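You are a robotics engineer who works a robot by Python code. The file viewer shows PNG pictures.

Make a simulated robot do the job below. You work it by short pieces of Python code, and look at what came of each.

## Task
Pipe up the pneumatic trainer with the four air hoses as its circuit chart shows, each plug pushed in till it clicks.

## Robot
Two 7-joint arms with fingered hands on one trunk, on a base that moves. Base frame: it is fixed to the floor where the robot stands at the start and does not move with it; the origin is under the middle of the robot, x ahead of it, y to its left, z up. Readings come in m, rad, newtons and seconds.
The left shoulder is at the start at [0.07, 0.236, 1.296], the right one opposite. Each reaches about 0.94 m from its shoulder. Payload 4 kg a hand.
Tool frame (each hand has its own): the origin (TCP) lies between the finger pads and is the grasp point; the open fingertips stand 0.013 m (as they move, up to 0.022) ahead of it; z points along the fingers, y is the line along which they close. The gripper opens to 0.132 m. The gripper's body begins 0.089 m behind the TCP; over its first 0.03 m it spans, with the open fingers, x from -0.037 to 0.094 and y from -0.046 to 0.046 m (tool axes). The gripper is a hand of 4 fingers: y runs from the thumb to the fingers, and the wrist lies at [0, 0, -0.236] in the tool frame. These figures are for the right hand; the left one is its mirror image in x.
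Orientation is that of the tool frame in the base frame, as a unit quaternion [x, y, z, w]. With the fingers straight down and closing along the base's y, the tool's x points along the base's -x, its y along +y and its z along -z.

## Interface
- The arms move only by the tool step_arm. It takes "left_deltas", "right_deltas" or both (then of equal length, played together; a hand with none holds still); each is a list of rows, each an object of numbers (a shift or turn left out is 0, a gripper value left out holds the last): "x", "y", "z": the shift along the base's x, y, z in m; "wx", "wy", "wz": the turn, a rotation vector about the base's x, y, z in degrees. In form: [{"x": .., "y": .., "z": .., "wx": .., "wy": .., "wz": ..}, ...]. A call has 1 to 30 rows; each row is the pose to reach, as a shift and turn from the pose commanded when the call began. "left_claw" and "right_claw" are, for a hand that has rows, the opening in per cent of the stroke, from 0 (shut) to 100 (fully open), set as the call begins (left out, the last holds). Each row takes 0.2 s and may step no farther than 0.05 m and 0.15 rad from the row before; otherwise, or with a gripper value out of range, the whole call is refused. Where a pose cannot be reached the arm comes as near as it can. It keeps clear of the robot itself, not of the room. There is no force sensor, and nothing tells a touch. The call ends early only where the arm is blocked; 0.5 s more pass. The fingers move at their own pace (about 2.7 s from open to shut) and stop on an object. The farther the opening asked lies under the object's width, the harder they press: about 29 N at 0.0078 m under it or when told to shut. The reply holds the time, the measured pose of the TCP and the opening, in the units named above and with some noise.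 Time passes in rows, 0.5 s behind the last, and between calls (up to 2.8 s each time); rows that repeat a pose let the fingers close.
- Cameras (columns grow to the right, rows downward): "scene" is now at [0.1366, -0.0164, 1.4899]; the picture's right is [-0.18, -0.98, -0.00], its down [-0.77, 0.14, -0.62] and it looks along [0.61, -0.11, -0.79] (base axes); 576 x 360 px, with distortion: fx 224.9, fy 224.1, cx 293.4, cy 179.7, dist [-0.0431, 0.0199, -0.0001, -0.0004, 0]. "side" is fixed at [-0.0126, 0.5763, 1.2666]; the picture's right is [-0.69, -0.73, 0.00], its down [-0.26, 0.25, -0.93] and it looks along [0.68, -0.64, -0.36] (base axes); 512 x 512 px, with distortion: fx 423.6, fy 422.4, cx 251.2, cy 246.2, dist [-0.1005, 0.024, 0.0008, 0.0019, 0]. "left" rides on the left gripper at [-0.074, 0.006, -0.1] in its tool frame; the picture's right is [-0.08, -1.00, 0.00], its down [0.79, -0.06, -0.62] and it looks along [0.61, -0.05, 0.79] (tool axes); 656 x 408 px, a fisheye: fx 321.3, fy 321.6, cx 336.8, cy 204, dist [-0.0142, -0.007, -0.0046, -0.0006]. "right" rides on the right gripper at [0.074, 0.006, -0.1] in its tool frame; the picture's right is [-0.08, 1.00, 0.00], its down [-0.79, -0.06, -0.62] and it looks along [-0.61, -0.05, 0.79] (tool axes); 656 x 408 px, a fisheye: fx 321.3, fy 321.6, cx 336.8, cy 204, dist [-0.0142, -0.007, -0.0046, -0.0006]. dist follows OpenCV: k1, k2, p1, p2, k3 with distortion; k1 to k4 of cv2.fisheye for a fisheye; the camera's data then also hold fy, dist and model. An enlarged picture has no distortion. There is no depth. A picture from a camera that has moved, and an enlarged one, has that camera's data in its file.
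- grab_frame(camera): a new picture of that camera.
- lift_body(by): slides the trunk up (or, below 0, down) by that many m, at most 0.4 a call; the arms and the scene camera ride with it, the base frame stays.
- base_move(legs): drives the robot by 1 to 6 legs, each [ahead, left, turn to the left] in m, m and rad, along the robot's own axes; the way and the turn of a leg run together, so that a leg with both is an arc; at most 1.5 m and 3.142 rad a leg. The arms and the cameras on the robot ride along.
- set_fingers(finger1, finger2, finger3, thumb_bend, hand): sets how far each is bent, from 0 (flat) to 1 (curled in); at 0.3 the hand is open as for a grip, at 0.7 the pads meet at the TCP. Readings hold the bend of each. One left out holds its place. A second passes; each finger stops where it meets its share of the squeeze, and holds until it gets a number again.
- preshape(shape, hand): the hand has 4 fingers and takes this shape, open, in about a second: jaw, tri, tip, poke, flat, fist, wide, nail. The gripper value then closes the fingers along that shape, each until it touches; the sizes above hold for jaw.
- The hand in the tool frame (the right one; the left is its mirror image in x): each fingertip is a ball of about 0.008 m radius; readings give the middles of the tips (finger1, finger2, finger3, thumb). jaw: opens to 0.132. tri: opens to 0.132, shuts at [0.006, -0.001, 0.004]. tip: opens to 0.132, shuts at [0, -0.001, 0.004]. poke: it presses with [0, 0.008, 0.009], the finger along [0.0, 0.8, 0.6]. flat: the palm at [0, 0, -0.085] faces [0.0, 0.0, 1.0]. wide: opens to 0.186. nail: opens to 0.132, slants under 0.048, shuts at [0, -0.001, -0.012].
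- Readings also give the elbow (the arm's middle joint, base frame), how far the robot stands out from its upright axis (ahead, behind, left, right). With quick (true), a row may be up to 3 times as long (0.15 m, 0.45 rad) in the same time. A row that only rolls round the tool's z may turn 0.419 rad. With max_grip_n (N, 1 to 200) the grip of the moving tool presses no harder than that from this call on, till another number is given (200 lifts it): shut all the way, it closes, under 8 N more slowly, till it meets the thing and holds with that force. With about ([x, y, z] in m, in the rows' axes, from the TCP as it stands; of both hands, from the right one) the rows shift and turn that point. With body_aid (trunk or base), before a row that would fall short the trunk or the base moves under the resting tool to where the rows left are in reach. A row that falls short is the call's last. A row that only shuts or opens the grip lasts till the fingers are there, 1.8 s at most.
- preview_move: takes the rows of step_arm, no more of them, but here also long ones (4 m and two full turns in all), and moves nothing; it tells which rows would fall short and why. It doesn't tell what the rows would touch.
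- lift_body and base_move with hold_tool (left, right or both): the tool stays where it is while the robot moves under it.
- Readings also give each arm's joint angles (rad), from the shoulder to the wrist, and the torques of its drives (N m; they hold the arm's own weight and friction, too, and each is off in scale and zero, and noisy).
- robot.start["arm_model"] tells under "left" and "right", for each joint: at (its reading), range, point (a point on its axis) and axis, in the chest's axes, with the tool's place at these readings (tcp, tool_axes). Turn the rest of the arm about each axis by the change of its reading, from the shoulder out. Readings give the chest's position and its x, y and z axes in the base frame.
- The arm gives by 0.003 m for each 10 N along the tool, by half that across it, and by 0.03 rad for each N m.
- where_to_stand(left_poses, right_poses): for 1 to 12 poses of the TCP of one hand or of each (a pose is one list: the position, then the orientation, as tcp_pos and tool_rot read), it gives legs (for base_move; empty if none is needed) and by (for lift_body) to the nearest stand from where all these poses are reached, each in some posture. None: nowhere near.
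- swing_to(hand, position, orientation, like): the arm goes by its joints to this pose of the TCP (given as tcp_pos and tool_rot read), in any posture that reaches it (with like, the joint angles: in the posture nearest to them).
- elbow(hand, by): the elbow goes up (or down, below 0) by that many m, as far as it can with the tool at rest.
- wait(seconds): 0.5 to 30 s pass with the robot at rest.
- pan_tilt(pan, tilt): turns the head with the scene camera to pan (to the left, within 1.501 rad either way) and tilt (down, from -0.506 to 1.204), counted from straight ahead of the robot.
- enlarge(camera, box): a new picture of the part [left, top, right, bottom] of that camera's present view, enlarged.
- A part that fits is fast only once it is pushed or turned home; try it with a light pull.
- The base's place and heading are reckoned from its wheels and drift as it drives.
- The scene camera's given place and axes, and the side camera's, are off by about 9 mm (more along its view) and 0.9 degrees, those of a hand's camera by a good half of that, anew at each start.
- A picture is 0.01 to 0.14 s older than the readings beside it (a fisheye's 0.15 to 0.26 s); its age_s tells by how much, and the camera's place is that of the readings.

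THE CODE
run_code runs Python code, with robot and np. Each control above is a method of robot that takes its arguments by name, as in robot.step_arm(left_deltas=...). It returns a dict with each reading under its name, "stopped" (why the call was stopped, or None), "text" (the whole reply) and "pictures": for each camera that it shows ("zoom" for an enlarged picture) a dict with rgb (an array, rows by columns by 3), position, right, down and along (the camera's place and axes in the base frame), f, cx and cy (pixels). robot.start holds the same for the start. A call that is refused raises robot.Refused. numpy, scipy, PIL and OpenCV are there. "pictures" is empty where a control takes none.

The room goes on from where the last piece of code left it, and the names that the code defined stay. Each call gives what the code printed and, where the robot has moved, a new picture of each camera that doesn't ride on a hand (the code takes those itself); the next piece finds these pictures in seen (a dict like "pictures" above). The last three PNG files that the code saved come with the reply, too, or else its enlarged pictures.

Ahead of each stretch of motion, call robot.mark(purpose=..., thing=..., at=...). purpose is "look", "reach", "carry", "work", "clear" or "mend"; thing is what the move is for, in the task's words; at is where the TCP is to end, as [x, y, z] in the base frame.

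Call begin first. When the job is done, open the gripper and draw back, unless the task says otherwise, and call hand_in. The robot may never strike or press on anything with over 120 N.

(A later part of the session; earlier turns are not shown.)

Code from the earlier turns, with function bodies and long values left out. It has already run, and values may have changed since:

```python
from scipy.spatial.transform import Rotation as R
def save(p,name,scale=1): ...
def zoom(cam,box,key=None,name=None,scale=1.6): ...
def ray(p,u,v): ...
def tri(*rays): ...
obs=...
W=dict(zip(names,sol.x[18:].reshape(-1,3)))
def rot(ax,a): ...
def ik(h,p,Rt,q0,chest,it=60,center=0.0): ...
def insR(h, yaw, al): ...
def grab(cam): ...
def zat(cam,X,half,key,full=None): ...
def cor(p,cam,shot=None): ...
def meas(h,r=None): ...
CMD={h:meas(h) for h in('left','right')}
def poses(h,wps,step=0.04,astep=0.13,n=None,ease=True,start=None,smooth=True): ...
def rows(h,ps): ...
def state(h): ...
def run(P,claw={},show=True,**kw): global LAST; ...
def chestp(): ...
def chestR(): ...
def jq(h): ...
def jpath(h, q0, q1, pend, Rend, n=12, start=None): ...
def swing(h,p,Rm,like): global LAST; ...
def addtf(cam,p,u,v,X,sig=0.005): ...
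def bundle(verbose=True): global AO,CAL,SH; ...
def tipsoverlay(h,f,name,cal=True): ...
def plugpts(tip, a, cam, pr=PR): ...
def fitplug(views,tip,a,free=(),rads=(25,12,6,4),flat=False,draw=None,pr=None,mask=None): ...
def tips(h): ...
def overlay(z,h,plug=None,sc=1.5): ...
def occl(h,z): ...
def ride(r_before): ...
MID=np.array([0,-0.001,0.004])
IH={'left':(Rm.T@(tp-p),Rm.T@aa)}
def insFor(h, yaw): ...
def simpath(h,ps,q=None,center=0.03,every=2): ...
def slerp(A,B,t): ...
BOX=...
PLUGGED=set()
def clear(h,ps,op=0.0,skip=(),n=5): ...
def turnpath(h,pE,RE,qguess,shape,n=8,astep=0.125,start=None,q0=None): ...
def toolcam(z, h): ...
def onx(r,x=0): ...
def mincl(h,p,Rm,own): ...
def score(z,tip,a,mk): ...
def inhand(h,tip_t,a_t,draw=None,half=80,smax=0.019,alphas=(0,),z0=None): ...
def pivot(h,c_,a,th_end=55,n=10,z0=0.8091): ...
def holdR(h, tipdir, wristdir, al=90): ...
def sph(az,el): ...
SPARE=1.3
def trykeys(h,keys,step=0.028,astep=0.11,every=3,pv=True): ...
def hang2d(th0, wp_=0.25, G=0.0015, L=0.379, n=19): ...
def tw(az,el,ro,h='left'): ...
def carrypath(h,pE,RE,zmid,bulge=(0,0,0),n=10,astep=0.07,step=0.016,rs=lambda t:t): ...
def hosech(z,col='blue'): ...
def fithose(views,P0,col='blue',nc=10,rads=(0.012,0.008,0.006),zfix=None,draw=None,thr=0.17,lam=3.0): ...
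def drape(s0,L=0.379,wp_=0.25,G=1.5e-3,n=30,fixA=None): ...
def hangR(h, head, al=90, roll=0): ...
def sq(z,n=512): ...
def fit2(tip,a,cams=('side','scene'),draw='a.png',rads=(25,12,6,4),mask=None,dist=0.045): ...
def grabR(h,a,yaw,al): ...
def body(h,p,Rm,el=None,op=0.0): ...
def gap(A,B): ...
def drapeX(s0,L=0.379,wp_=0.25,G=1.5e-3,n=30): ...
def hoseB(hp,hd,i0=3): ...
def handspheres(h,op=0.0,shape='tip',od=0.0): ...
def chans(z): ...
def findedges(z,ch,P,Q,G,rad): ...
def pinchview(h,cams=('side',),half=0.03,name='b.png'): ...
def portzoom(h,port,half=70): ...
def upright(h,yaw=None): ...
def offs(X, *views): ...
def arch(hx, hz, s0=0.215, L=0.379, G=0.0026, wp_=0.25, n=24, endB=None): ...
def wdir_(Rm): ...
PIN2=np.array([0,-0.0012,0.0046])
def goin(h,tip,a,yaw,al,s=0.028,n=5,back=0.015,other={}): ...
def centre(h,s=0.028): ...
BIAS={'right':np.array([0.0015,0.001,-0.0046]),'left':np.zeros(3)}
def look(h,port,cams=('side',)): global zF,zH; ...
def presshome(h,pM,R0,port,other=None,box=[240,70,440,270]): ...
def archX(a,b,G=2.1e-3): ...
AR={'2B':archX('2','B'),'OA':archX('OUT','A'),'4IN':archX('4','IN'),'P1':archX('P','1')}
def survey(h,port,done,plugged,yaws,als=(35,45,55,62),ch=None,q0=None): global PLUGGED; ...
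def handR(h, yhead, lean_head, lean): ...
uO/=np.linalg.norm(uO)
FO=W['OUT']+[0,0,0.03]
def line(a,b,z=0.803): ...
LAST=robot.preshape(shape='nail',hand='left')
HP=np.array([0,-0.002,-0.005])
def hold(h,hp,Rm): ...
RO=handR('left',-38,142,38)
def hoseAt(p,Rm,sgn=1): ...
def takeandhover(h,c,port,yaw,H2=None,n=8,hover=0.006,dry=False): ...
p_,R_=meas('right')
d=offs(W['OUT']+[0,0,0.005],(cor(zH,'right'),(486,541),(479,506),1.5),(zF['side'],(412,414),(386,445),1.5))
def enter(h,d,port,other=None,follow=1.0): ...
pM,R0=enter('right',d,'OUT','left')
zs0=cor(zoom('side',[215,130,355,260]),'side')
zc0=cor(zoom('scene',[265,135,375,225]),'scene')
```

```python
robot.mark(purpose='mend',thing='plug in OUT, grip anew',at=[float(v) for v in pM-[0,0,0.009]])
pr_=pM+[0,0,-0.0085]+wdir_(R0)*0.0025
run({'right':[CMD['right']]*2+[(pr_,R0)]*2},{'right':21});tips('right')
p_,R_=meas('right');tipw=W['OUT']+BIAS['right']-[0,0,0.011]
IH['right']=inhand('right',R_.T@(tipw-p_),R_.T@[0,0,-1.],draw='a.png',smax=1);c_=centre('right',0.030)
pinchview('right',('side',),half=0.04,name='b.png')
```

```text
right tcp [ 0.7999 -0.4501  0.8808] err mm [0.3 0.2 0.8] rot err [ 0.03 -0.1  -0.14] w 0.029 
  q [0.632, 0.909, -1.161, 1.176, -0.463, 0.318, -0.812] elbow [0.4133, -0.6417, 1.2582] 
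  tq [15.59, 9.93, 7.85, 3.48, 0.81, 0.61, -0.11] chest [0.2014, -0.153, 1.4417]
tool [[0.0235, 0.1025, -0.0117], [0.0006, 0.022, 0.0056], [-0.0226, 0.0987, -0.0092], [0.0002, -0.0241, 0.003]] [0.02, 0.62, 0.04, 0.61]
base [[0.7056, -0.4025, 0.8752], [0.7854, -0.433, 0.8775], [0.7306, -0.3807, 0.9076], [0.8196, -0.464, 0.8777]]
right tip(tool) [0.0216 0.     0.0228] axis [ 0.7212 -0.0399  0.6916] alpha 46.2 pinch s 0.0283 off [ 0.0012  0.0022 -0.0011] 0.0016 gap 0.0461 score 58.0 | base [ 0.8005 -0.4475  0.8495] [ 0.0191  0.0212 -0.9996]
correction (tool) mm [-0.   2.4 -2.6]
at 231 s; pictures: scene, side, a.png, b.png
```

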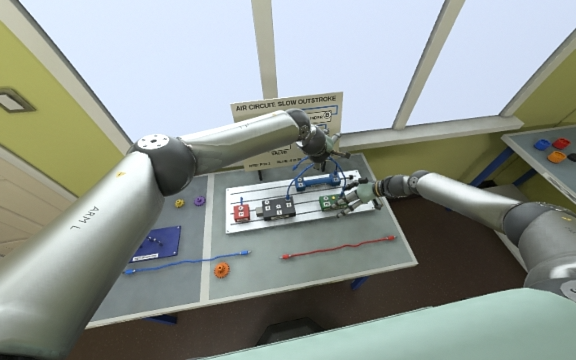

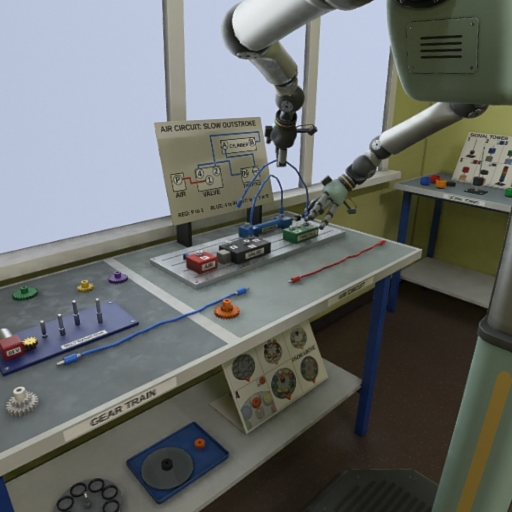

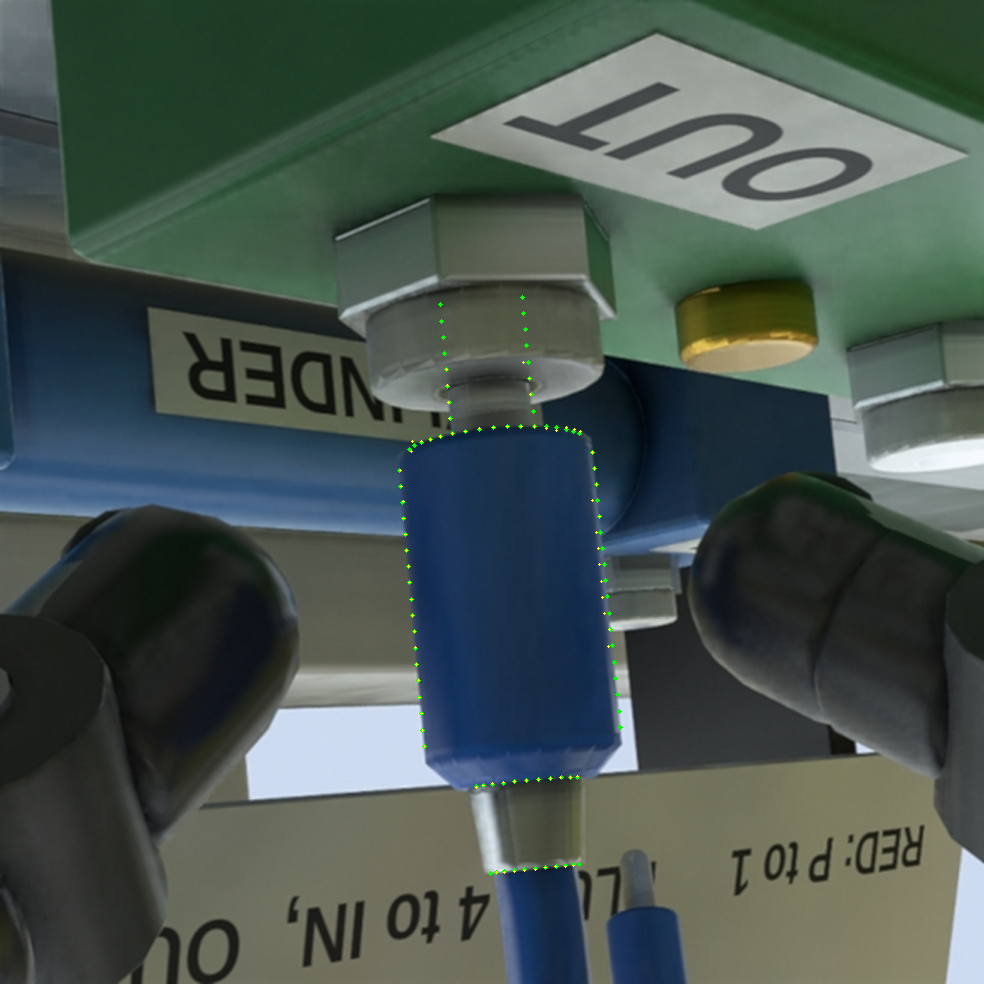

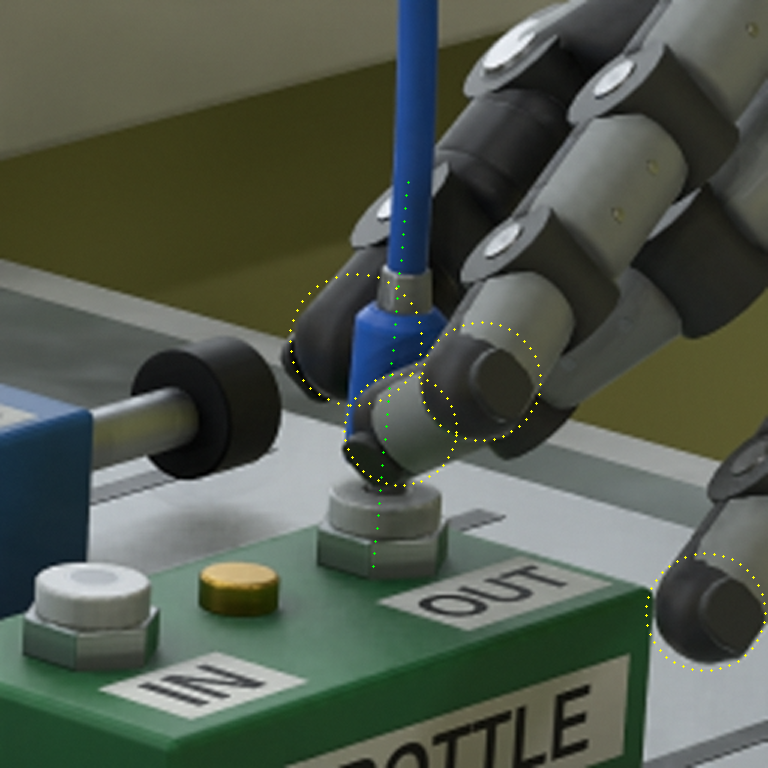

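```python
wd=wdir_(R0);pr2=pr_+wd*0.0033+R0[:,1]*0.001+[0,0,0.0005]
run({'right':[(pr2,R0)]},show=False)
run({'right':[(pr2,R0)]*4},{'right':0});tips('right')
IH['right']=inhand('right',IH['right'][0]-R0.T@(pr2-pr_),IH['right'][1],draw='a.png')
```

```text
right tcp [ 0.7982 -0.4509  0.8798] err mm [ 1.4  1.3 -0.7] rot err [ 0.12 -0.    0.19] w 0.0107 
  q [0.625, 0.915, -1.159, 1.183, -0.459, 0.319, -0.812] elbow [0.4127, -0.64, 1.2595] 
  tq [14.7, 11.41, 7.82, 3.16, 0.96, 0.3, -0.23] chest [0.2012, -0.1513, 1.4421]
tool [[0.0225, 0.0824, 0.0012], [-0.0002, 0.0107, 0.0038], [-0.0233, 0.0801, 0.0038], [0.0001, -0.013, 0.0021]] [0.23, 0.69, 0.24, 0.66]
base [[0.7253, -0.4087, 0.8657], [0.7918, -0.4417, 0.8778], [0.749, -0.3859, 0.8978], [0.8091, -0.458, 0.8778]]
right tip(tool) [ 0.0196 -0.0014  0.0244] axis [ 0.7167 -0.0364  0.6964] alpha 45.8 pinch s 0.029 off [-0.0012  0.0008  0.0013] 0.0017 gap 0.0237 score 35.5 | base [ 0.8015 -0.4472  0.8488] [ 0.0188  0.0301 -0.9994]
at 234 s; pictures: scene, side, a.png
```

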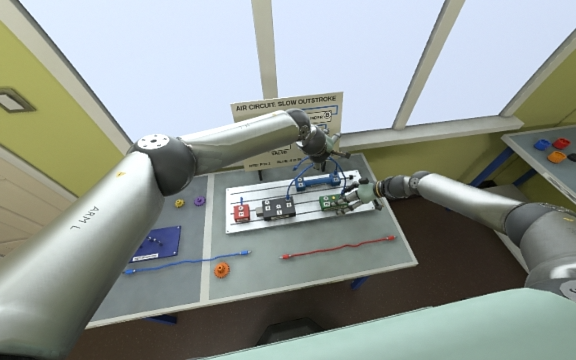

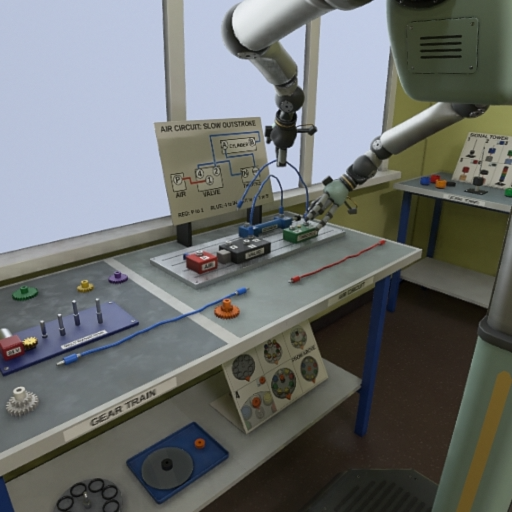

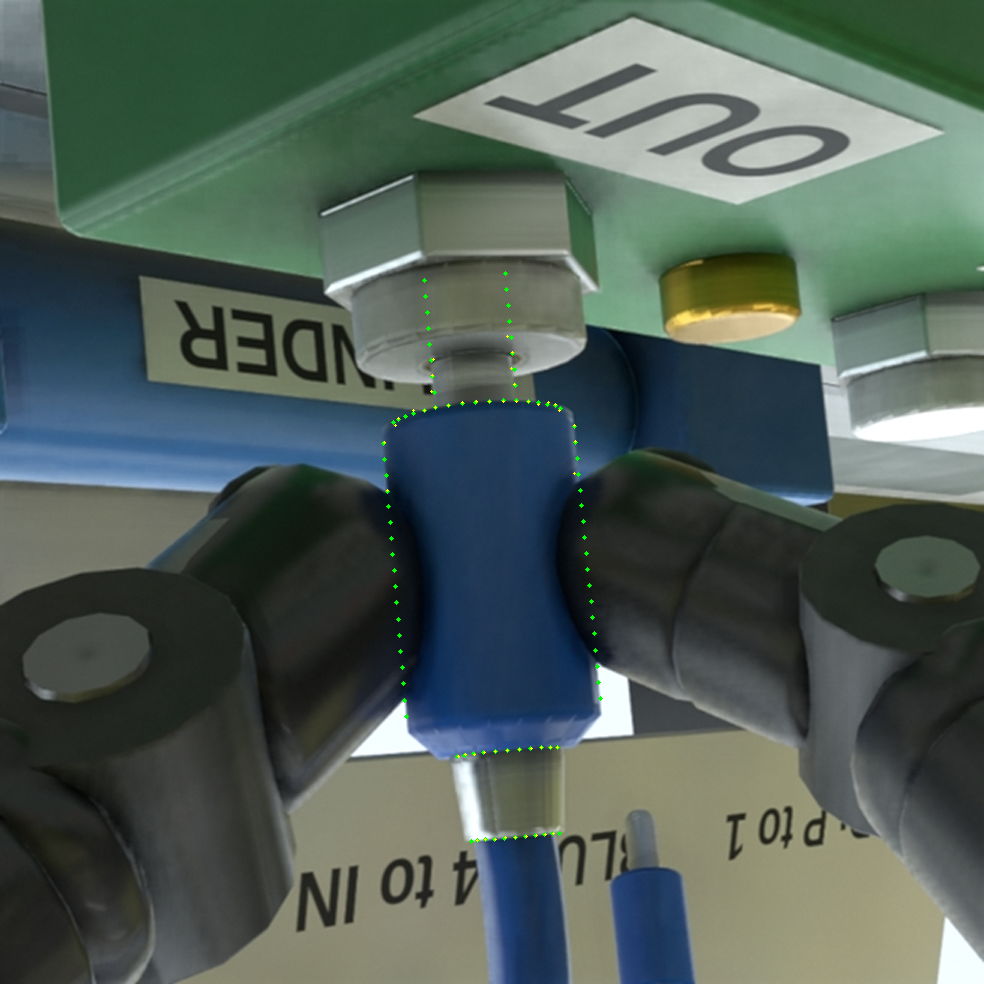

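```python
pM=pr2-wd*0.001+[0,0,0.0095]
def press(h,pM,R0,hs=(-0.012,-0.015,-0.018,-0.0205,-0.0225,-0.024),other=None):
    P={h:[(pM+[0,0,h_],R0) for h_ in hs]}
    if other: P[other]=poses(other,[(CMD[other][0]-[0,0,0.006],CMD[other][1])],n=len(hs))
    run(P,show=False);state(h);save(zoom(h,[240,70,440,270]),'a.png',1.0)
def pull(h,pM,R0,port):
    robot.mark(purpose='work',thing='light pull on the plug in port '+port,at=[float(v) for v in pM-[0,0,0.0095]])
    run({h:[(pM+[0,0,h_],R0) for h_ in (-0.018,-0.013,-0.0105,-0.0095)]},show=False);state(h);save(zoom(h,[240,70,440,270]),'a.png',1.0)
robot.mark(purpose='work',thing='second blue hose, plug into OUT',at=[float(v) for v in pM-[0,0,0.014]])
press('right',pM,R0)
```

```text
right tcp [ 0.7991 -0.4511  0.8742] err mm [1.7 0.3 8.2] rot err [ 0.42 -0.54  0.08] w 0.0113 
  q [0.627, 0.89, -1.164, 1.136, -0.452, 0.344, -0.827] elbow [0.4144, -0.6383, 1.2528] 
  tq [9.51, 10.3, 3.08, 0.29, -0.22, -1.74, -0.24] chest [0.1973, -0.1511, 1.4436]
at 236 s; pictures: scene, side, a.png
```

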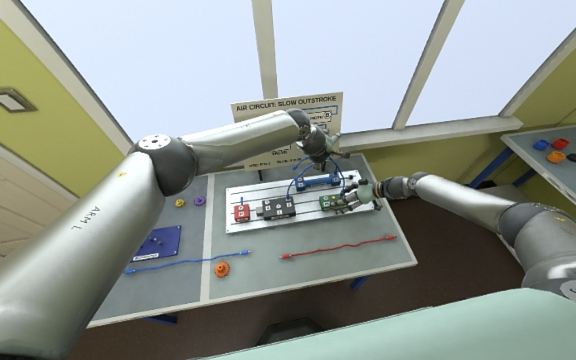

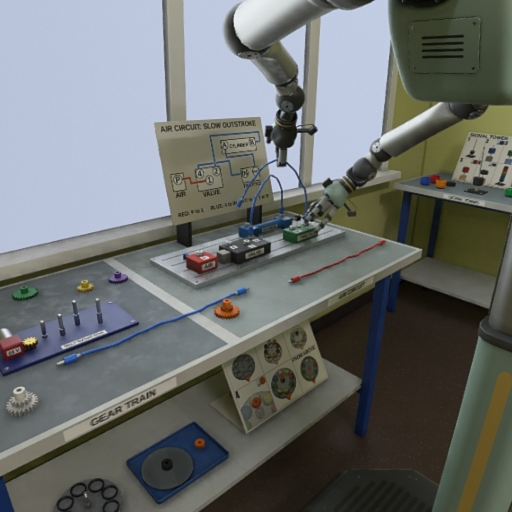

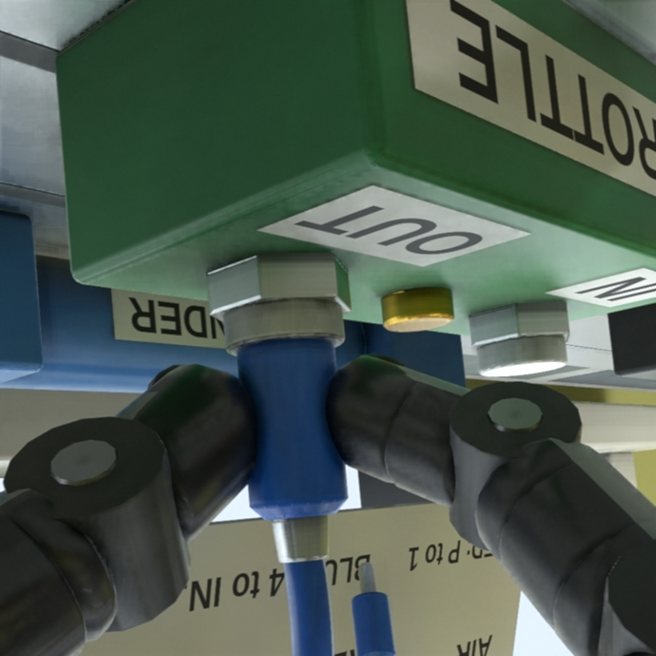

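```python
pull('right',pM,R0,'OUT')
zs0=cor(zoom('side',[215,130,355,260]),'side');zc0=cor(zoom('scene',[265,135,375,225]),'scene')
t_,e=tri(ray(zs0,119/1.6,502/1.6),ray(zc0,288/1.6,222/1.6));f_,e2=tri(ray(zs0,156/1.6,432/1.6),ray(zc0,311/1.6,191/1.6));print(t_,e,f_,e2)
tA,aA=fit2(t_,t_-f_,cams=('side','scene'),rads=(45,25,12,6,4),draw='b.png')
hp=meas('left')[0]+meas('left')[1]@HP;v=tA-hp;print(hp,np.linalg.norm(v[:2]),v[2],np.degrees(np.arctan2(v[1],v[0])),np.degrees(np.arcsin(-aA[2])),np.degrees(np.arctan2(aA[1],aA[0])))
print(np.linalg.norm((hp-FO)[:2]),hp[2]-FO[2])
```

```text
right tcp [ 0.7992 -0.4518  0.878 ] err mm [ 1.8 -0.4 -2.5] rot err [-0.16  0.21 -0.03] w 0.011 
  q [0.625, 0.909, -1.159, 1.18, -0.459, 0.314, -0.812] elbow [0.4133, -0.6431, 1.2585] 
  tq [20.49, 11.94, 11.81, 6.15, 2.55, 1.73, -0.19] chest [0.2019, -0.153, 1.4426]
[ 0.9415 -0.2714  0.9029] [0.0008905443877935842, 0.0008905443877938037] [ 0.9302 -0.286   0.9423] [0.000743778648977256, 0.0007437786489772562]
tip [ 0.9371 -0.2726  0.9006] axis [ 0.2812  0.3261 -0.9025] res 0.38
[ 0.8586 -0.3704  1.0612] 0.12534238031788483 -0.1605941951782578 51.276163831123256 64.49516186605436 49.22385267107056
0.09801994379980085 0.16905692638904002
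at 238 s; pictures: scene, side, a.png, b.png
```

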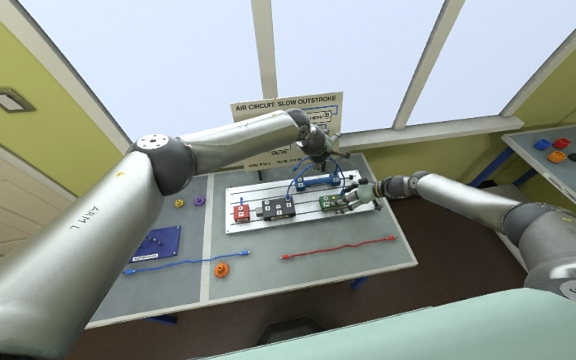

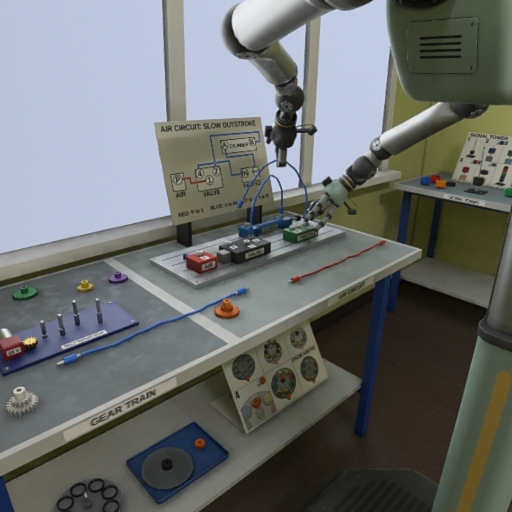

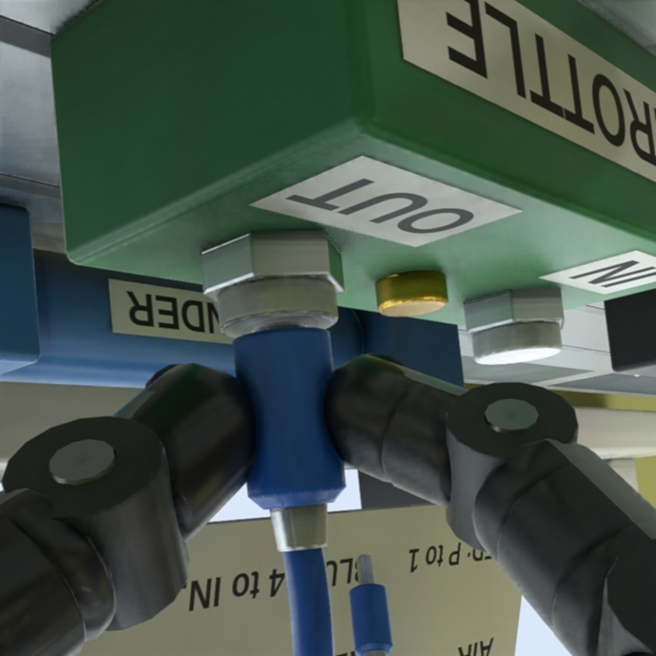

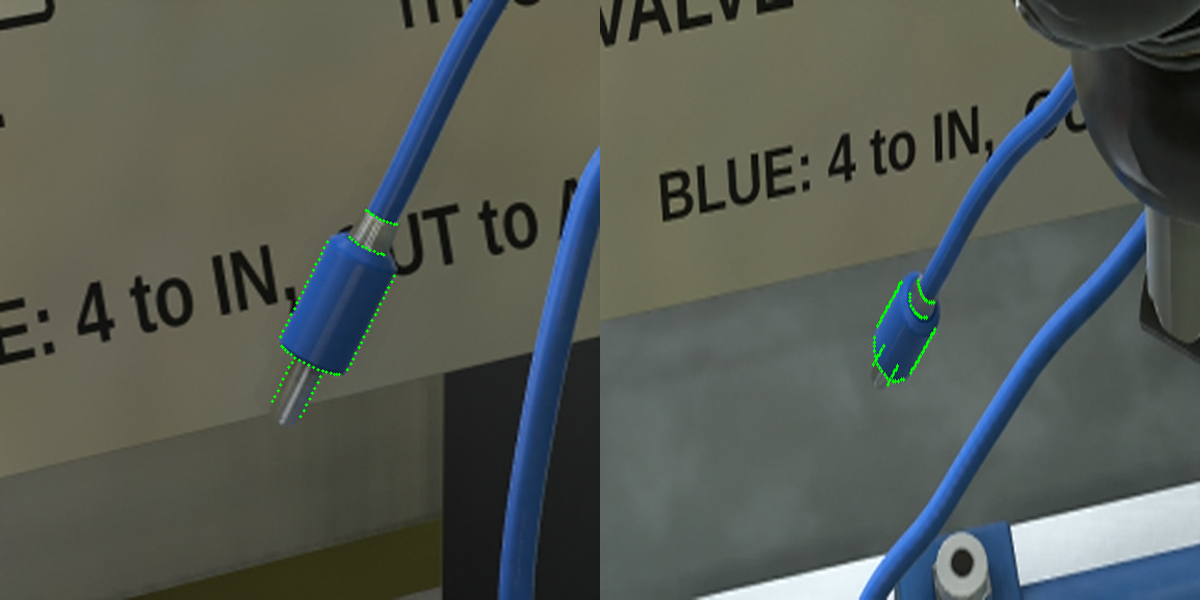

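```python
PLUGGED.add('OUT')
zs1=cor(zoom('side',[235,160,310,245]),'side');zc1=cor(zoom('scene',[280,145,350,205]),'scene')
X1,S1=fithose([zs1,zc1],AR['2B'][:,:3],nc=12,rads=(0.016,0.01,0.007),draw='a.png',thr=0.14,lam=0.1)
print(S1[-1],X1[::20].round(3))
print(AR['2B'][::6,:3].round(3))
```

```text
used [77, 53] rms 0.24
0.3908514528027272 [[ 0.829 -0.229  0.892]
 [ 0.827 -0.233  0.93 ]
 [ 0.835 -0.252  0.964]
 [ 0.844 -0.281  0.985]
 [ 0.853 -0.309  1.004]
 [ 0.873 -0.343  1.009]
 [ 0.885 -0.379  1.006]
 [ 0.897 -0.412  0.99 ]
 [ 0.904 -0.436  0.961]
 [ 0.914 -0.455  0.928]]
[[ 0.825 -0.229  0.892]
 [ 0.828 -0.235  0.93 ]
 [ 0.834 -0.252  0.964]
 [ 0.844 -0.278  0.99 ]
 [ 0.857 -0.31   1.006]
 [ 0.871 -0.346  1.01 ]
 [ 0.884 -0.381  1.003]
 [ 0.897 -0.413  0.986]
 [ 0.906 -0.438  0.958]
 [ 0.912 -0.453  0.923]]
at 238 s; pictures: a.png
```

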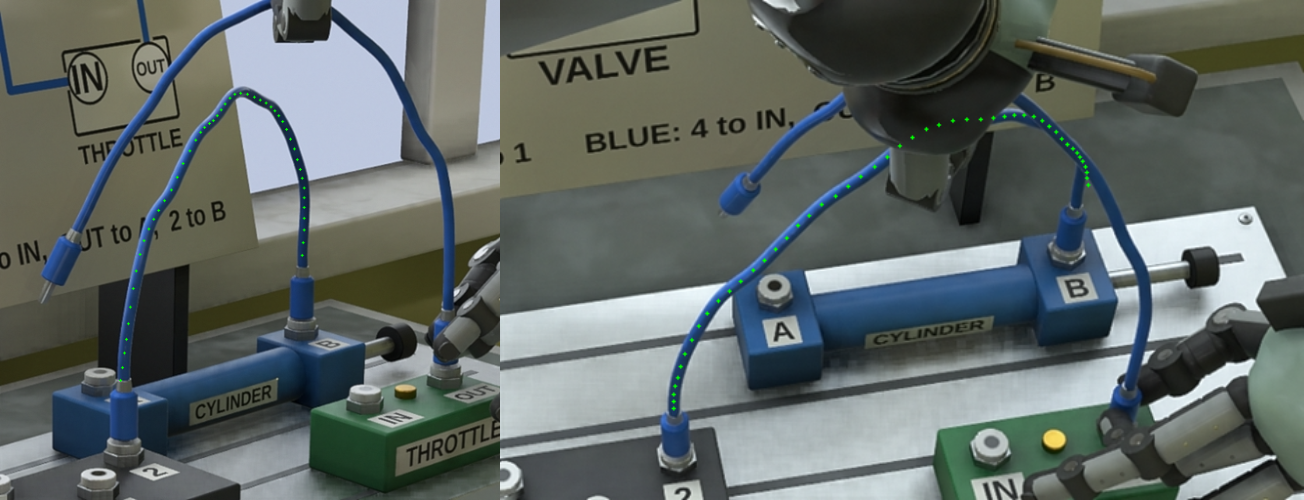

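```python
def hoseFrom(F,u,hx,hz,s0,G=2.1e-3):
    x,z,t_,a_,_=arch(hx,hz,G=G,s0=s0);t=np.linspace(0,len(x)-1,50);x=np.interp(t,np.arange(len(x)),x);z=np.interp(t,np.arange(len(z)),z)
    return np.c_[F+np.outer(x,u)+np.outer(z,[0,0,1]),np.full(50,0.003)],F+u*t_[0]+[0,0,t_[1]],u*np.cos(np.radians(a_))-[0,0,np.sin(np.radians(a_))]
Hs,tm,am=hoseFrom(FO,uO,0.098,0.169,0.213);print(tm,am,'real',tA,aA);dT=tA-tm
elL=np.array(LAST['left_elbow'])
for hx,hz,side in ((0.098,0.169,0),(0.085,0.162,0),(0.085,0.162,0.02)):
    u2=rot([0,0,1],-side/0.19)@uO
    Hs,tm,am=hoseFrom(FO,u2,hx,hz,0.213);tm=tm+dT;B2=body('left',*hold('left',FO+u2*hx+[0,0,hz],RO),elL)
    print('H2',hx,hz,side,'tip',tm.round(3),round(np.degrees(np.arcsin(-am[2]))))
    for al in (45,52,60):
        out=[]
        for yaw in (-40,-30,-20,-10):
            RG_=grabR('right',am,yaw,al);pG_=tm-am*0.028-RG_@PIN2;q,e,m,el=ik('right',pG_,RG_,jq('right'),chestp(),center=0.15);B1=body('right',pG_,RG_,el)
            out.append('%d: env%d arch%d H2 %d own%d m%.2f'%(yaw,mincl('right',pG_,RG_,'A')*1e3,gap(B1,AR['2B'])*1e3,gap(B1,B2)*1e3,gap(B1,Hs[:-6])*1e3,m if e<1e-3 else -1))
        print(' ',al,' | '.join(out))
B2=body('left',*hold('left',FO+uO*0.11+[0,0,0.148],RO),elL)
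for al in (50,55,60):
    out=[]
    for yaw in (-30,-24,-18,-12):
        RI=insR('right',yaw,al);pI=W['A']+[0,0,0.011]-RI@MID;B1=body('right',pI,RI);out.append('%d: env%d arch%d H2 %d'%(yaw,mincl('right',pI,RI,'A')*1e3,gap(B1,AR['2B'])*1e3,gap(B1,B2)*1e3))
    print('ins',al,' | '.join(out))
RI=insR('right',-20,56);clear('right',[(W['A']+[0,0,0.011]-RI@MID,RI)],skip=('portA',))
```

```text
[ 0.9323 -0.2742  0.9031] [ 0.2246  0.2923 -0.9296] real [ 0.9371 -0.2726  0.9006] [ 0.2812  0.3261 -0.9025]
H2 0.098 0.169 0 tip [ 0.937 -0.273  0.901] 68
  45 -40: env23 arch-2 H2 -15 own-10 m0.90 | -30: env34 arch-6 H2 -14 own9 m0.91 | -20: env44 arch-12 H2 -11 own14 m0.89 | -10: env43 arch-19 H2 -4 own19 m0.85
  52 -40: env13 arch6 H2 -3 own-5 m0.85 | -30: env26 arch1 H2 -6 own19 m0.87 | -20: env38 arch-3 H2 -4 own31 m0.84 | -10: env35 arch-10 H2 0 own35 m0.80
  60 -40: env4 arch8 H2 14 own-3 m0.70 | -30: env18 arch5 H2 11 own26 m0.80 | -20: env30 arch0 H2 12 own50 m0.77 | -10: env24 arch-5 H2 16 own53 m0.73
H2 0.085 0.162 0 tip [ 0.922 -0.292  0.882] 71
  45 -40: env7 arch10 H2 -11 own-9 m0.94 | -30: env13 arch10 H2 -12 own12 m0.94 | -20: env23 arch5 H2 -11 own16 m0.92 | -10: env32 arch1 H2 -5 own20 m0.89
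  52 -40: env-8 arch15 H2 1 own-9 m0.87 | -30: env3 arch11 H2 0 own16 m0.90 | -20: env20 arch9 H2 -1 own33 m0.88 | -10: env25 arch4 H2 3 own37 m0.84
  60 -40: env-14 arch16 H2 21 own-8 m0.73 | -30: env-6 arch13 H2 17 own20 m0.84 | -20: env15 arch12 H2 17 own48 m0.82 | -10: env18 arch8 H2 20 own53 m0.77
H2 0.085 0.162 0.02 tip [ 0.938 -0.305  0.882] 71
  45 -40: env10 arch3 H2 -11 own-20 m0.87 | -30: env8 arch5 H2 -11 own0 m0.92 | -20: env20 arch6 H2 -10 own14 m0.91 | -10: env39 arch2 H2 -7 own18 m0.87
  52 -40: env0 arch13 H2 2 own-22 m0.78 | -30: env-5 arch17 H2 0 own1 m0.89 | -20: env11 arch17 H2 -1 own27 m0.87 | -10: env30 arch14 H2 1 own35 m0.83
  60 -40: env-4 arch28 H2 21 own-24 m0.60 | -30: env-13 arch28 H2 18 own3 m0.80 | -20: env2 arch25 H2 16 own32 m0.79 | -10: env25 arch20 H2 18 own53 m0.75
ins 50 -30: env7 arch-10 H2 -6 | -24: env9 arch-10 H2 -4 | -18: env7 arch-10 H2 0 | -12: env6 arch-12 H2 5
ins 55 -30: env-1 arch2 H2 -3 | -24: env7 arch2 H2 -1 | -18: env7 arch1 H2 3 | -12: env5 arch0 H2 8
ins 60 -30: env-8 arch15 H2 4 | -24: env0 arch15 H2 6 | -18: env7 arch14 H2 10 | -12: env5 arch11 H2 15
right clear: [('port2', 9, 'f1', 0), ('thr', 12, 'cam', 0), ('cyl', 13, 'th', 0), ('valve', 17, 'f1', 0), ('portIN', 19, 'cam', 0)]
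at 238 s; pictures: none, as the robot has not moved
```

```python
u2=rot([0,0,1],-0.008/0.19)@uO;H2a=hold('left',FO+u2*0.085+[0,0,0.163],RO)
Hs,tm,am=hoseFrom(FO,u2,0.085,0.163,0.213);tm=tm+dT;am=am*0.5+0.5*(am+(aA-np.array([0.2246,0.2923,-0.9296])));am/=np.linalg.norm(am)
RG_=grabR('right',am,-17,60);pG_=tm-am*0.028-RG_@PIN2;print(tm,pG_)
def pathgaps(h,ps,obsts,op=0.008,sp=0.0,skip=()):
    global SPARE
    old=SPARE;SPARE=sp
    Bs=[body(h,*a,op=op) for a in ps]
    for k,O in obsts.items(): print(k,[int(gap(B,O)*1e3) for B in Bs])
    clear(h,ps,op=op,skip=skip);SPARE=old
pO=pM-[0,0,0.0135];RM_=insR('right',-17,62)
pPre=pG_+wdir_(RG_)*0.030+[0,-0.012,0.002]
wps=[(pO+wdir_(R0)*0.045+[0,0,0.02],R0),(np.array([0.755,-0.42,0.915]),slerp(R0,RM_,0.7)),(np.array([0.79,-0.368,0.915]),RM_),(np.array([0.862,-0.358,0.912]),slerp(RM_,RG_,0.3)),(pPre,RG_)]
psR=poses('right',wps,start=(pO,R0),step=0.022);print(len(psR))
pathgaps('right',psR+[(pG_,RG_)],{'arch':AR['2B'],'own':Hs[:-5],'H2':body('left',*H2a,elL),'plug':np.c_[tm-np.outer(np.linspace(0.003,0.04,6),am),np.full(6,0.007)]},skip=('portOUT',))
pathgaps('right',psR[2:],{})
```

```text
[ 0.9291 -0.2965  0.8844] [ 0.9179 -0.3043  0.9117]
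16
arch [87, 103, 119, 124, 126, 128, 130, 109, 86, 61, 41, 23, 10, 4, 3, 0, 10]
own [14, 24, 37, 34, 22, 15, 16, 13, 16, 16, 7, 11, 16, 21, 30, 38, 50]
H2 [124, 130, 133, 125, 114, 106, 102, 97, 92, 85, 70, 56, 44, 37, 35, 37, 22]
plug [186, 203, 217, 212, 200, 187, 175, 158, 140, 119, 98, 78, 58, 37, 19, 16, 7]
right clear: [('thr', -4, 'cam', 14), ('portIN', 10, 'cam', 14), ('port2', 11, 'f1', 14), ('board', 25, 'cam', 16), ('portA', 39, 'th', 16)]
right clear: [('thr', -4, 'cam', 12), ('portIN', 10, 'cam', 12), ('port2', 11, 'f1', 12), ('portOUT', 16, 'th', 3), ('board', 27, 'cam', 13)]
at 238 s; pictures: none, as the robot has not moved
```

```python
def envgap(X,own=None):
    B=dict(BOX)
    for k in obs:
        if k!=own: B['port'+k]=(W[k]-[.009,.009,.02],W[k]+[.009,.009,0.031 if k in PLUGGED else 0])
    lo=np.array([v[0] for v in B.values()]);hi=np.array([v[1] for v in B.values()]);P=X[:,None,:3]
    return (np.linalg.norm(np.maximum(np.maximum(lo-P,P-hi),0),axis=2)-X[:,3:4]).min()
SPARE=0.0
rng=np.random.default_rng(0);best=None
cands=[]
for hx,hz in ((0.085,0.164),(0.085,0.169),(0.09,0.167)):
    Hs,tm,am=hoseFrom(FO,uO,hx,hz,0.213);tm=tm+dT;am=am+0.5*(aA-np.array([0.2246,0.2923,-0.9296]));am/=np.linalg.norm(am)
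    H2a=hold('left',FO+uO*hx+[0,0,hz],RO);O=np.r_[AR['2B'][::2],Hs[:-6:2],body('left',*H2a,elL)]
    PL=np.c_[tm-np.outer(np.linspace(0.003,0.04,6),am),np.full(6,0.004)]
    def cost(x,ret=False):
        RG_=grabR('right',am,x[0],x[1]);pG_=tm-am*0.028-RG_@PIN2
        Ra=R.from_rotvec(x[8:11]*0.01).as_matrix()@RG_;Rb=R.from_rotvec(x[11:14]*0.01).as_matrix()@RG_
        wp=[(np.array([0.79,-0.368,0.915]),RM_),(pG_+x[5:8]*1e-3,Rb),(pG_+x[2:5]*1e-3,Ra),(pG_,RG_)]
        if ret: return wp
        g=[]
        for a,b in zip(wp[:-1],wp[1:]):
            for t in (0.25,0.5,0.75,1):
                B=body('right',a[0]+(b[0]-a[0])*t,slerp(a[1],b[1],t),op=0.008);g.append(min(gap(B,O)+0.004,envgap(B),gap(B,PL)+0.002))
        g=np.array(g);return np.log(np.exp(-g/0.002).sum())*2+2e-3*np.sum(x[8:]**2)*0.1+0.03*abs(x[1]-60)
    x=np.array([-17,60,-28,-14,2,-56,-45,2,0,0,0,0,0,0.]);c=cost(x)
    for it in range(500):
        y=x+rng.normal(size=14)*np.array([2,1,3,3,2,4,4,3,3,3,3,4,4,4])*(rng.random(14)<0.35)
        if np.linalg.norm(y[2:5])<25: continue
        cy=cost(y)
        if cy<c: x,c=y,cy
    print(hx,hz,round(c,1),x.round(0));cands.append((c,hx,hz,x,cost(x,True),Hs,tm,am,H2a))
SPARE=1.3
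c,hx,hz,x,wp,Hs,tm,am,H2a=min(cands,key=lambda v:v[0])
wps=[(pO+wdir_(R0)*0.045+[0,0,0.02],R0),(np.array([0.755,-0.42,0.915]),slerp(R0,RM_,0.7))]+wp[:-1]
psR=poses('right',wps,start=(pO,R0),step=0.022);print(len(psR),tm,wp[-1][0])
pathgaps('right',psR[1:]+[wp[-1]],{'arch':AR['2B'],'own':Hs[:-5],'H2':body('left',*H2a,elL),'plug':np.c_[tm-np.outer(np.linspace(0.003,0.04,6),am),np.full(6,0.007)]})
q_=simpath('right',psR,every=4)
```

```text
0.085 0.164 -0.0 [-25.  59. -57.  11.  -1. -65. -27.   3.   6.  16.   3.   4.  -2.  -8.]
0.085 0.169 0.4 [-22.  64. -55.  -3.   5. -58. -40.  27.   9.  -1.  11.   1.   7.   2.]
0.09 0.167 -0.4 [-21.  62. -19. -21. -10. -89. -23.  14.  -6.  10.  -3.  -1.  13.  18.]
17 [ 0.9291 -0.283   0.8935] [ 0.9178 -0.2918  0.9203]
arch [104, 119, 124, 126, 128, 126, 102, 78, 59, 53, 51, 36, 26, 4, -7, 2, 2]
own [24, 38, 34, 21, 15, 16, 10, 13, 18, 26, 40, 42, 42, 42, 43, 44, 50]
H2 [137, 140, 131, 119, 111, 106, 99, 94, 87, 77, 68, 60, 47, 37, 30, 28, 25]
plug [214, 227, 220, 206, 193, 178, 158, 138, 119, 106, 87, 67, 51, 37, 19, 10, 7]
right clear: [('thr', 6, 'cam', 15), ('port2', 10, 'f1', 15), ('portOUT', 16, 'f2', 0), ('portIN', 18, 'cam', 15), ('board', 26, 'cam', 16)]
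0 [ 0.61  0.92 -1.16  1.17 -0.46  0.34 -0.82] e 0.0 m 1.01 [ 0.41 -0.65  1.26]
4 [ 0.3   1.08 -1.01  1.56 -0.1   0.07 -0.64] e 0.0 m 0.95 [ 0.34 -0.68  1.27]
8 [ 0.2   0.85 -0.99  1.64  0.24 -0.28 -0.71] e 0.0 m 0.87 [ 0.33 -0.63  1.2 ]
12 [ 0.3   0.7  -0.97  1.38  0.16  0.16 -0.56] e 0.0 m 1.1 [ 0.37 -0.59  1.18]
16 [ 0.38  0.47 -0.95  1.11  0.27  0.08 -0.65] e 0.0 m 0.87 [ 0.4  -0.52  1.15]
at 238 s; pictures: none, as the robot has not moved
```

```python
SPARE=0.0;cands=[]
for hx,hz,side in ((0.085,0.164,0.0),(0.085,0.165,0.01)):
    u2=rot([0,0,1],-side/0.19)@uO
    Hs,tm,am=hoseFrom(FO,u2,hx,hz,0.213);tm=tm+dT;am=am+0.5*(aA-np.array([0.2246,0.2923,-0.9296]));am/=np.linalg.norm(am)
    H2a=hold('left',FO+u2*hx+[0,0,hz],RO);O=np.r_[AR['2B'][:36],AR['2B'][36::4],Hs[:-6:2],body('left',*H2a,elL)]
    PL=np.c_[tm-np.outer(np.linspace(0.003,0.04,6),am),np.full(6,0.004)]
    def cost(x,ret=False):
        RG_=grabR('right',am,x[0],x[1]);pG_=tm-am*0.028-RG_@PIN2
        Ra=R.from_rotvec(x[8:11]*0.01).as_matrix()@RG_;Rb=R.from_rotvec(x[11:14]*0.01).as_matrix()@RG_
        wp=[(np.array([0.79,-0.366,0.915]),RM_),(pG_+x[5:8]*1e-3,Rb),(pG_+x[2:5]*1e-3,Ra),(pG_,RG_)]
        if ret: return wp
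        g=[]
        for a,b in zip(wp[:-1],wp[1:]):
            n=max(int(np.linalg.norm(a[0]-b[0])/0.007),3)
            for t in np.linspace(0,1,n+1)[1:]:
                B=body('right',a[0]+(b[0]-a[0])*t,slerp(a[1],b[1],t),op=0.008);g.append(min(gap(B,O)+0.001,envgap(B),gap(B,PL)+0.004))
        g=np.array(g);return np.log(np.exp(-g/0.002).sum())*2+2e-3*np.sum(x[8:]**2)*0.3+0.1*abs(x[1]-60)
    x=np.array([-15,60,-24,-12,2,-48,-40,4,0,8,0,0,15,0.]);c=cost(x)
    for it in range(600):
        y=x+rng.normal(size=14)*np.array([2,1,3,3,2,4,4,3,3,3,3,4,4,4])*(rng.random(14)<0.3)
        if np.linalg.norm(y[2:5])<22: continue
        cy=cost(y)
        if cy<c: x,c=y,cy
    print(hx,hz,round(c,1),x.round(0));cands.append((c,hx,hz,x,cost(x,True),Hs,tm,am,H2a))
SPARE=1.3
c,hx,hz,x,wp,Hs,tm,am,H2a=min(cands,key=lambda v:v[0])
wps=[(pO+wdir_(R0)*0.045+[0,0,0.02],R0),(np.array([0.755,-0.42,0.915]),slerp(R0,RM_,0.7))]+wp[:-1]
psR=poses('right',wps,start=(pO,R0),step=0.022);print(len(psR),tm,wp[-1][0])
pathgaps('right',poses('right',wps+[wp[-1]],start=(pO,R0),step=0.01)[3:],{'arch':AR['2B'],'own':Hs[:-5],'H2':body('left',*H2a,elL),'plug':np.c_[tm-np.outer(np.linspace(0.003,0.04,6),am),np.full(6,0.007)]})
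```

```text
0.085 0.164 -2.6 [-14.  64. -12. -18. -18. -37. -58. -23.   6.  14.   5.   8.  16. -26.]
0.085 0.165 -6.5 [ -9.  60. -16. -13. -18. -51. -57. -24.   5.   7.   8.   6.  15. -29.]
18 [ 0.932  -0.2963  0.8882] [ 0.9206 -0.3036  0.9156]
arch [106, 114, 121, 124, 125, 126, 127, 127, 128, 130, 124, 114, 104, 93, 82, 70, 56, 42, 29, 18, 11, 12, 18, 26, 29, 28, 24, 20, 17, 14, 13, 12, 8, 8]
own [26, 33, 38, 35, 29, 23, 19, 15, 15, 16, 16, 14, 13, 14, 17, 19, 17, 15, 12, 11, 12, 14, 17, 23, 29, 36, 43, 46, 49, 49, 53, 54, 52, 50]
H2 [131, 134, 132, 127, 121, 116, 112, 108, 106, 105, 102, 100, 97, 95, 93, 92, 84, 78, 72, 68, 64, 61, 59, 56, 52, 49, 46, 43, 39, 35, 31, 28, 25, 23]
plug [208, 216, 219, 215, 209, 203, 197, 192, 186, 180, 173, 165, 156, 148, 139, 130, 119, 108, 98, 88, 79, 70, 62, 52, 41, 35, 29, 22, 16, 11, 6, 4, 5, 7]
right clear: [('portOUT', 12, 'th', 22), ('port2', 13, 'f1', 22), ('thr', 15, 'cam', 27), ('portIN', 21, 'palm', 28), ('board', 23, 'cam', 30)]
at 238 s; pictures: none, as the robot has not moved
```

```python
robot.mark(purpose='clear',thing='plug in OUT',at=[float(v) for v in wps[0][0]])
run({'right':[(pO,R0)]*4},{'right':22},show=False);print(LAST['right_gripper_width'])
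psR=poses('right',wps,start=(pO,R0),step=0.018);psL=poses('left',[H2a],n=7)
t_=robot.preview_move(right_deltas=rows('right',psR))['text'];print(len(psR),t_[:60])
if t_.startswith('every'):
    robot.mark(purpose='reach',thing='second blue hose, plug for port A',at=[float(v) for v in wp[-1][0]])
    run({'right':psR,'left':psL})
    save(grab('right'),'c.png',1.5)
    zs0=cor(zoom('side',[215,130,355,260]),'side');save(zs0,'a.png',1.6)
    tB,aB=fit2(tm+BIAS['right'],am,cams=('right',),rads=(70,45,25,12,6,4),dist=0.045,draw='b.png')
```

```text
0.0301
20 every row is in reach
right fingertips at the last pose, as 
right tcp [ 0.9037 -0.3176  0.8972] err mm [-0.4 -0.7 -0.4] rot err [0.01 0.17 0.16] w 0.0283 
  q [0.389, 0.454, -0.969, 1.101, 0.314, 0.009, -0.494] elbow [0.4022, -0.5122, 1.1489] 
  tq [14.11, 4.52, 5.15, 7.71, 1.17, 0.62, -0.11] chest [0.2002, -0.1516, 1.4395]
left tcp [ 0.8584 -0.3868  1.0547] err mm [ 0.7 -0.5  0.3] rot err [ 0.14 -0.03 -0.18] w 0.0 
  q [1.363, -0.187, -1.721, 0.965, -0.737, -0.386, 1.904] elbow [0.5914, -0.0084, 1.3671] 
  tq [20.52, -3.21, 7.45, 0.75, 1.11, -0.27, 0.0] chest [0.2002, -0.1516, 1.4395]
tip [ 0.945  -0.2943  0.8914] axis [ 0.5648  0.3323 -0.7554] res 0.0
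at 244 s; pictures: scene, side, c.png, a.png, b.png
```

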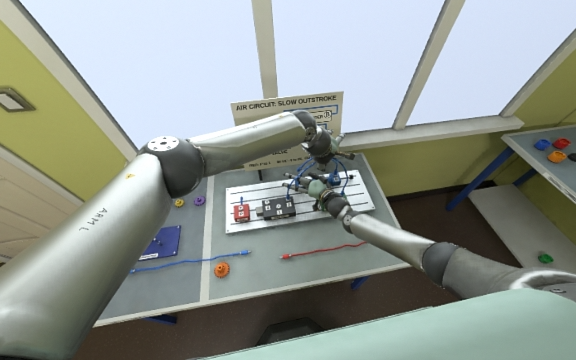

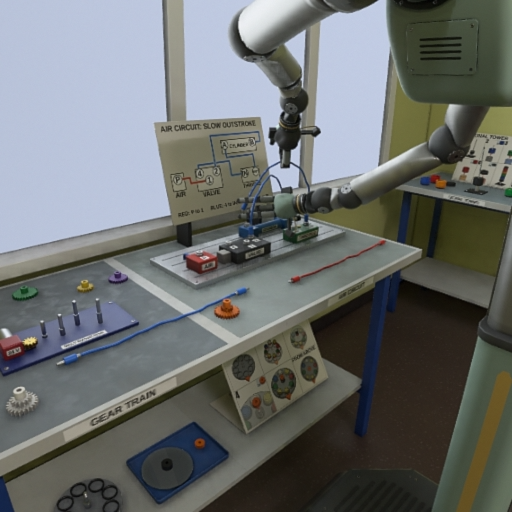

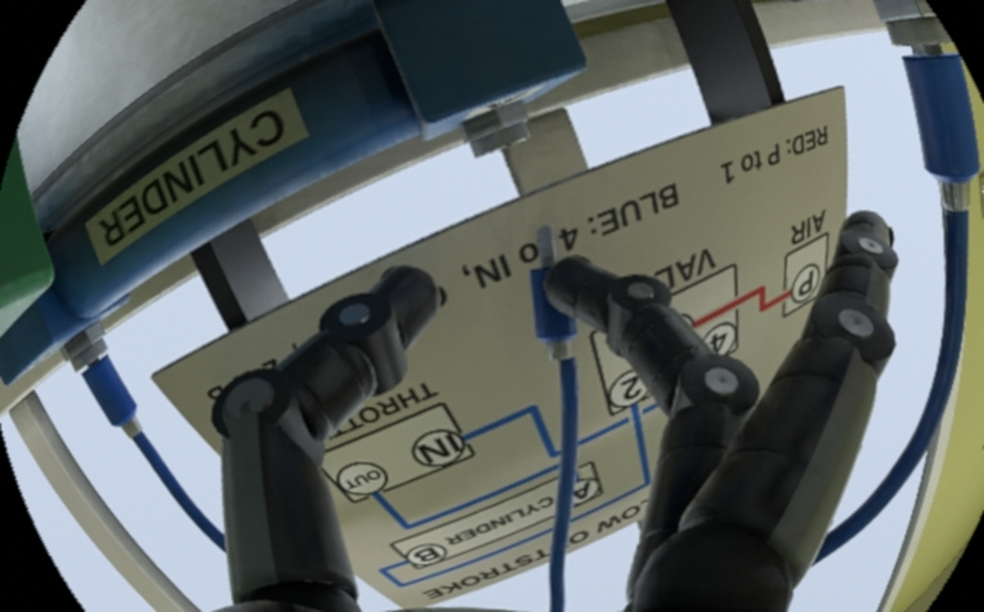

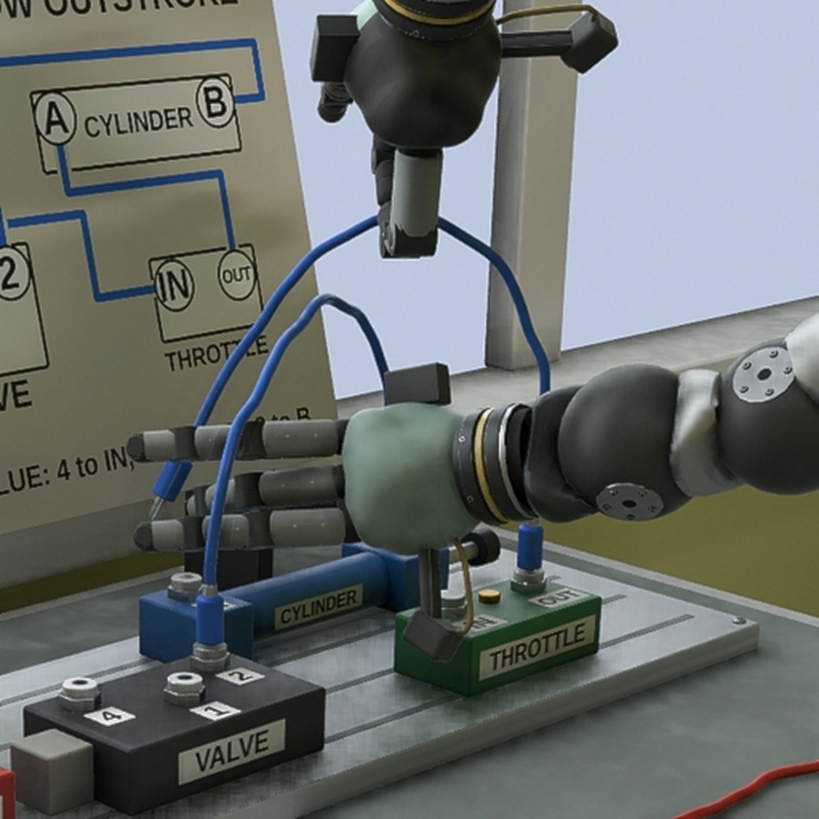

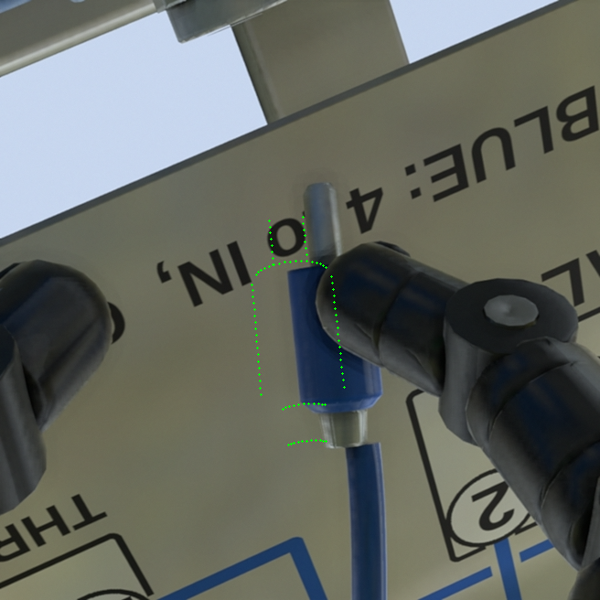

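```python
z1=zoom('right',[585,0,655,70]);z2=zoom('right',[25,205,95,275])
zs2=zat('side',W['2']+[0,0,0.01],12,'t1');zs3=zat('side',W['B']+[0,0,0.01],10,'t2');zs4=zat('side',W['OUT']+[0,0,0.01],10,'t3')
save(np.hstack([z1['rgb'],z2['rgb']]),'a.png',1.2);save(np.hstack([zs2['rgb'],zs3['rgb'],zs4['rgb']]),'b.png',1.2)
print(z1['position'])
```

```text
[ 0.7851 -0.3252  0.8604]
at 244 s; pictures: a.png, b.png
```

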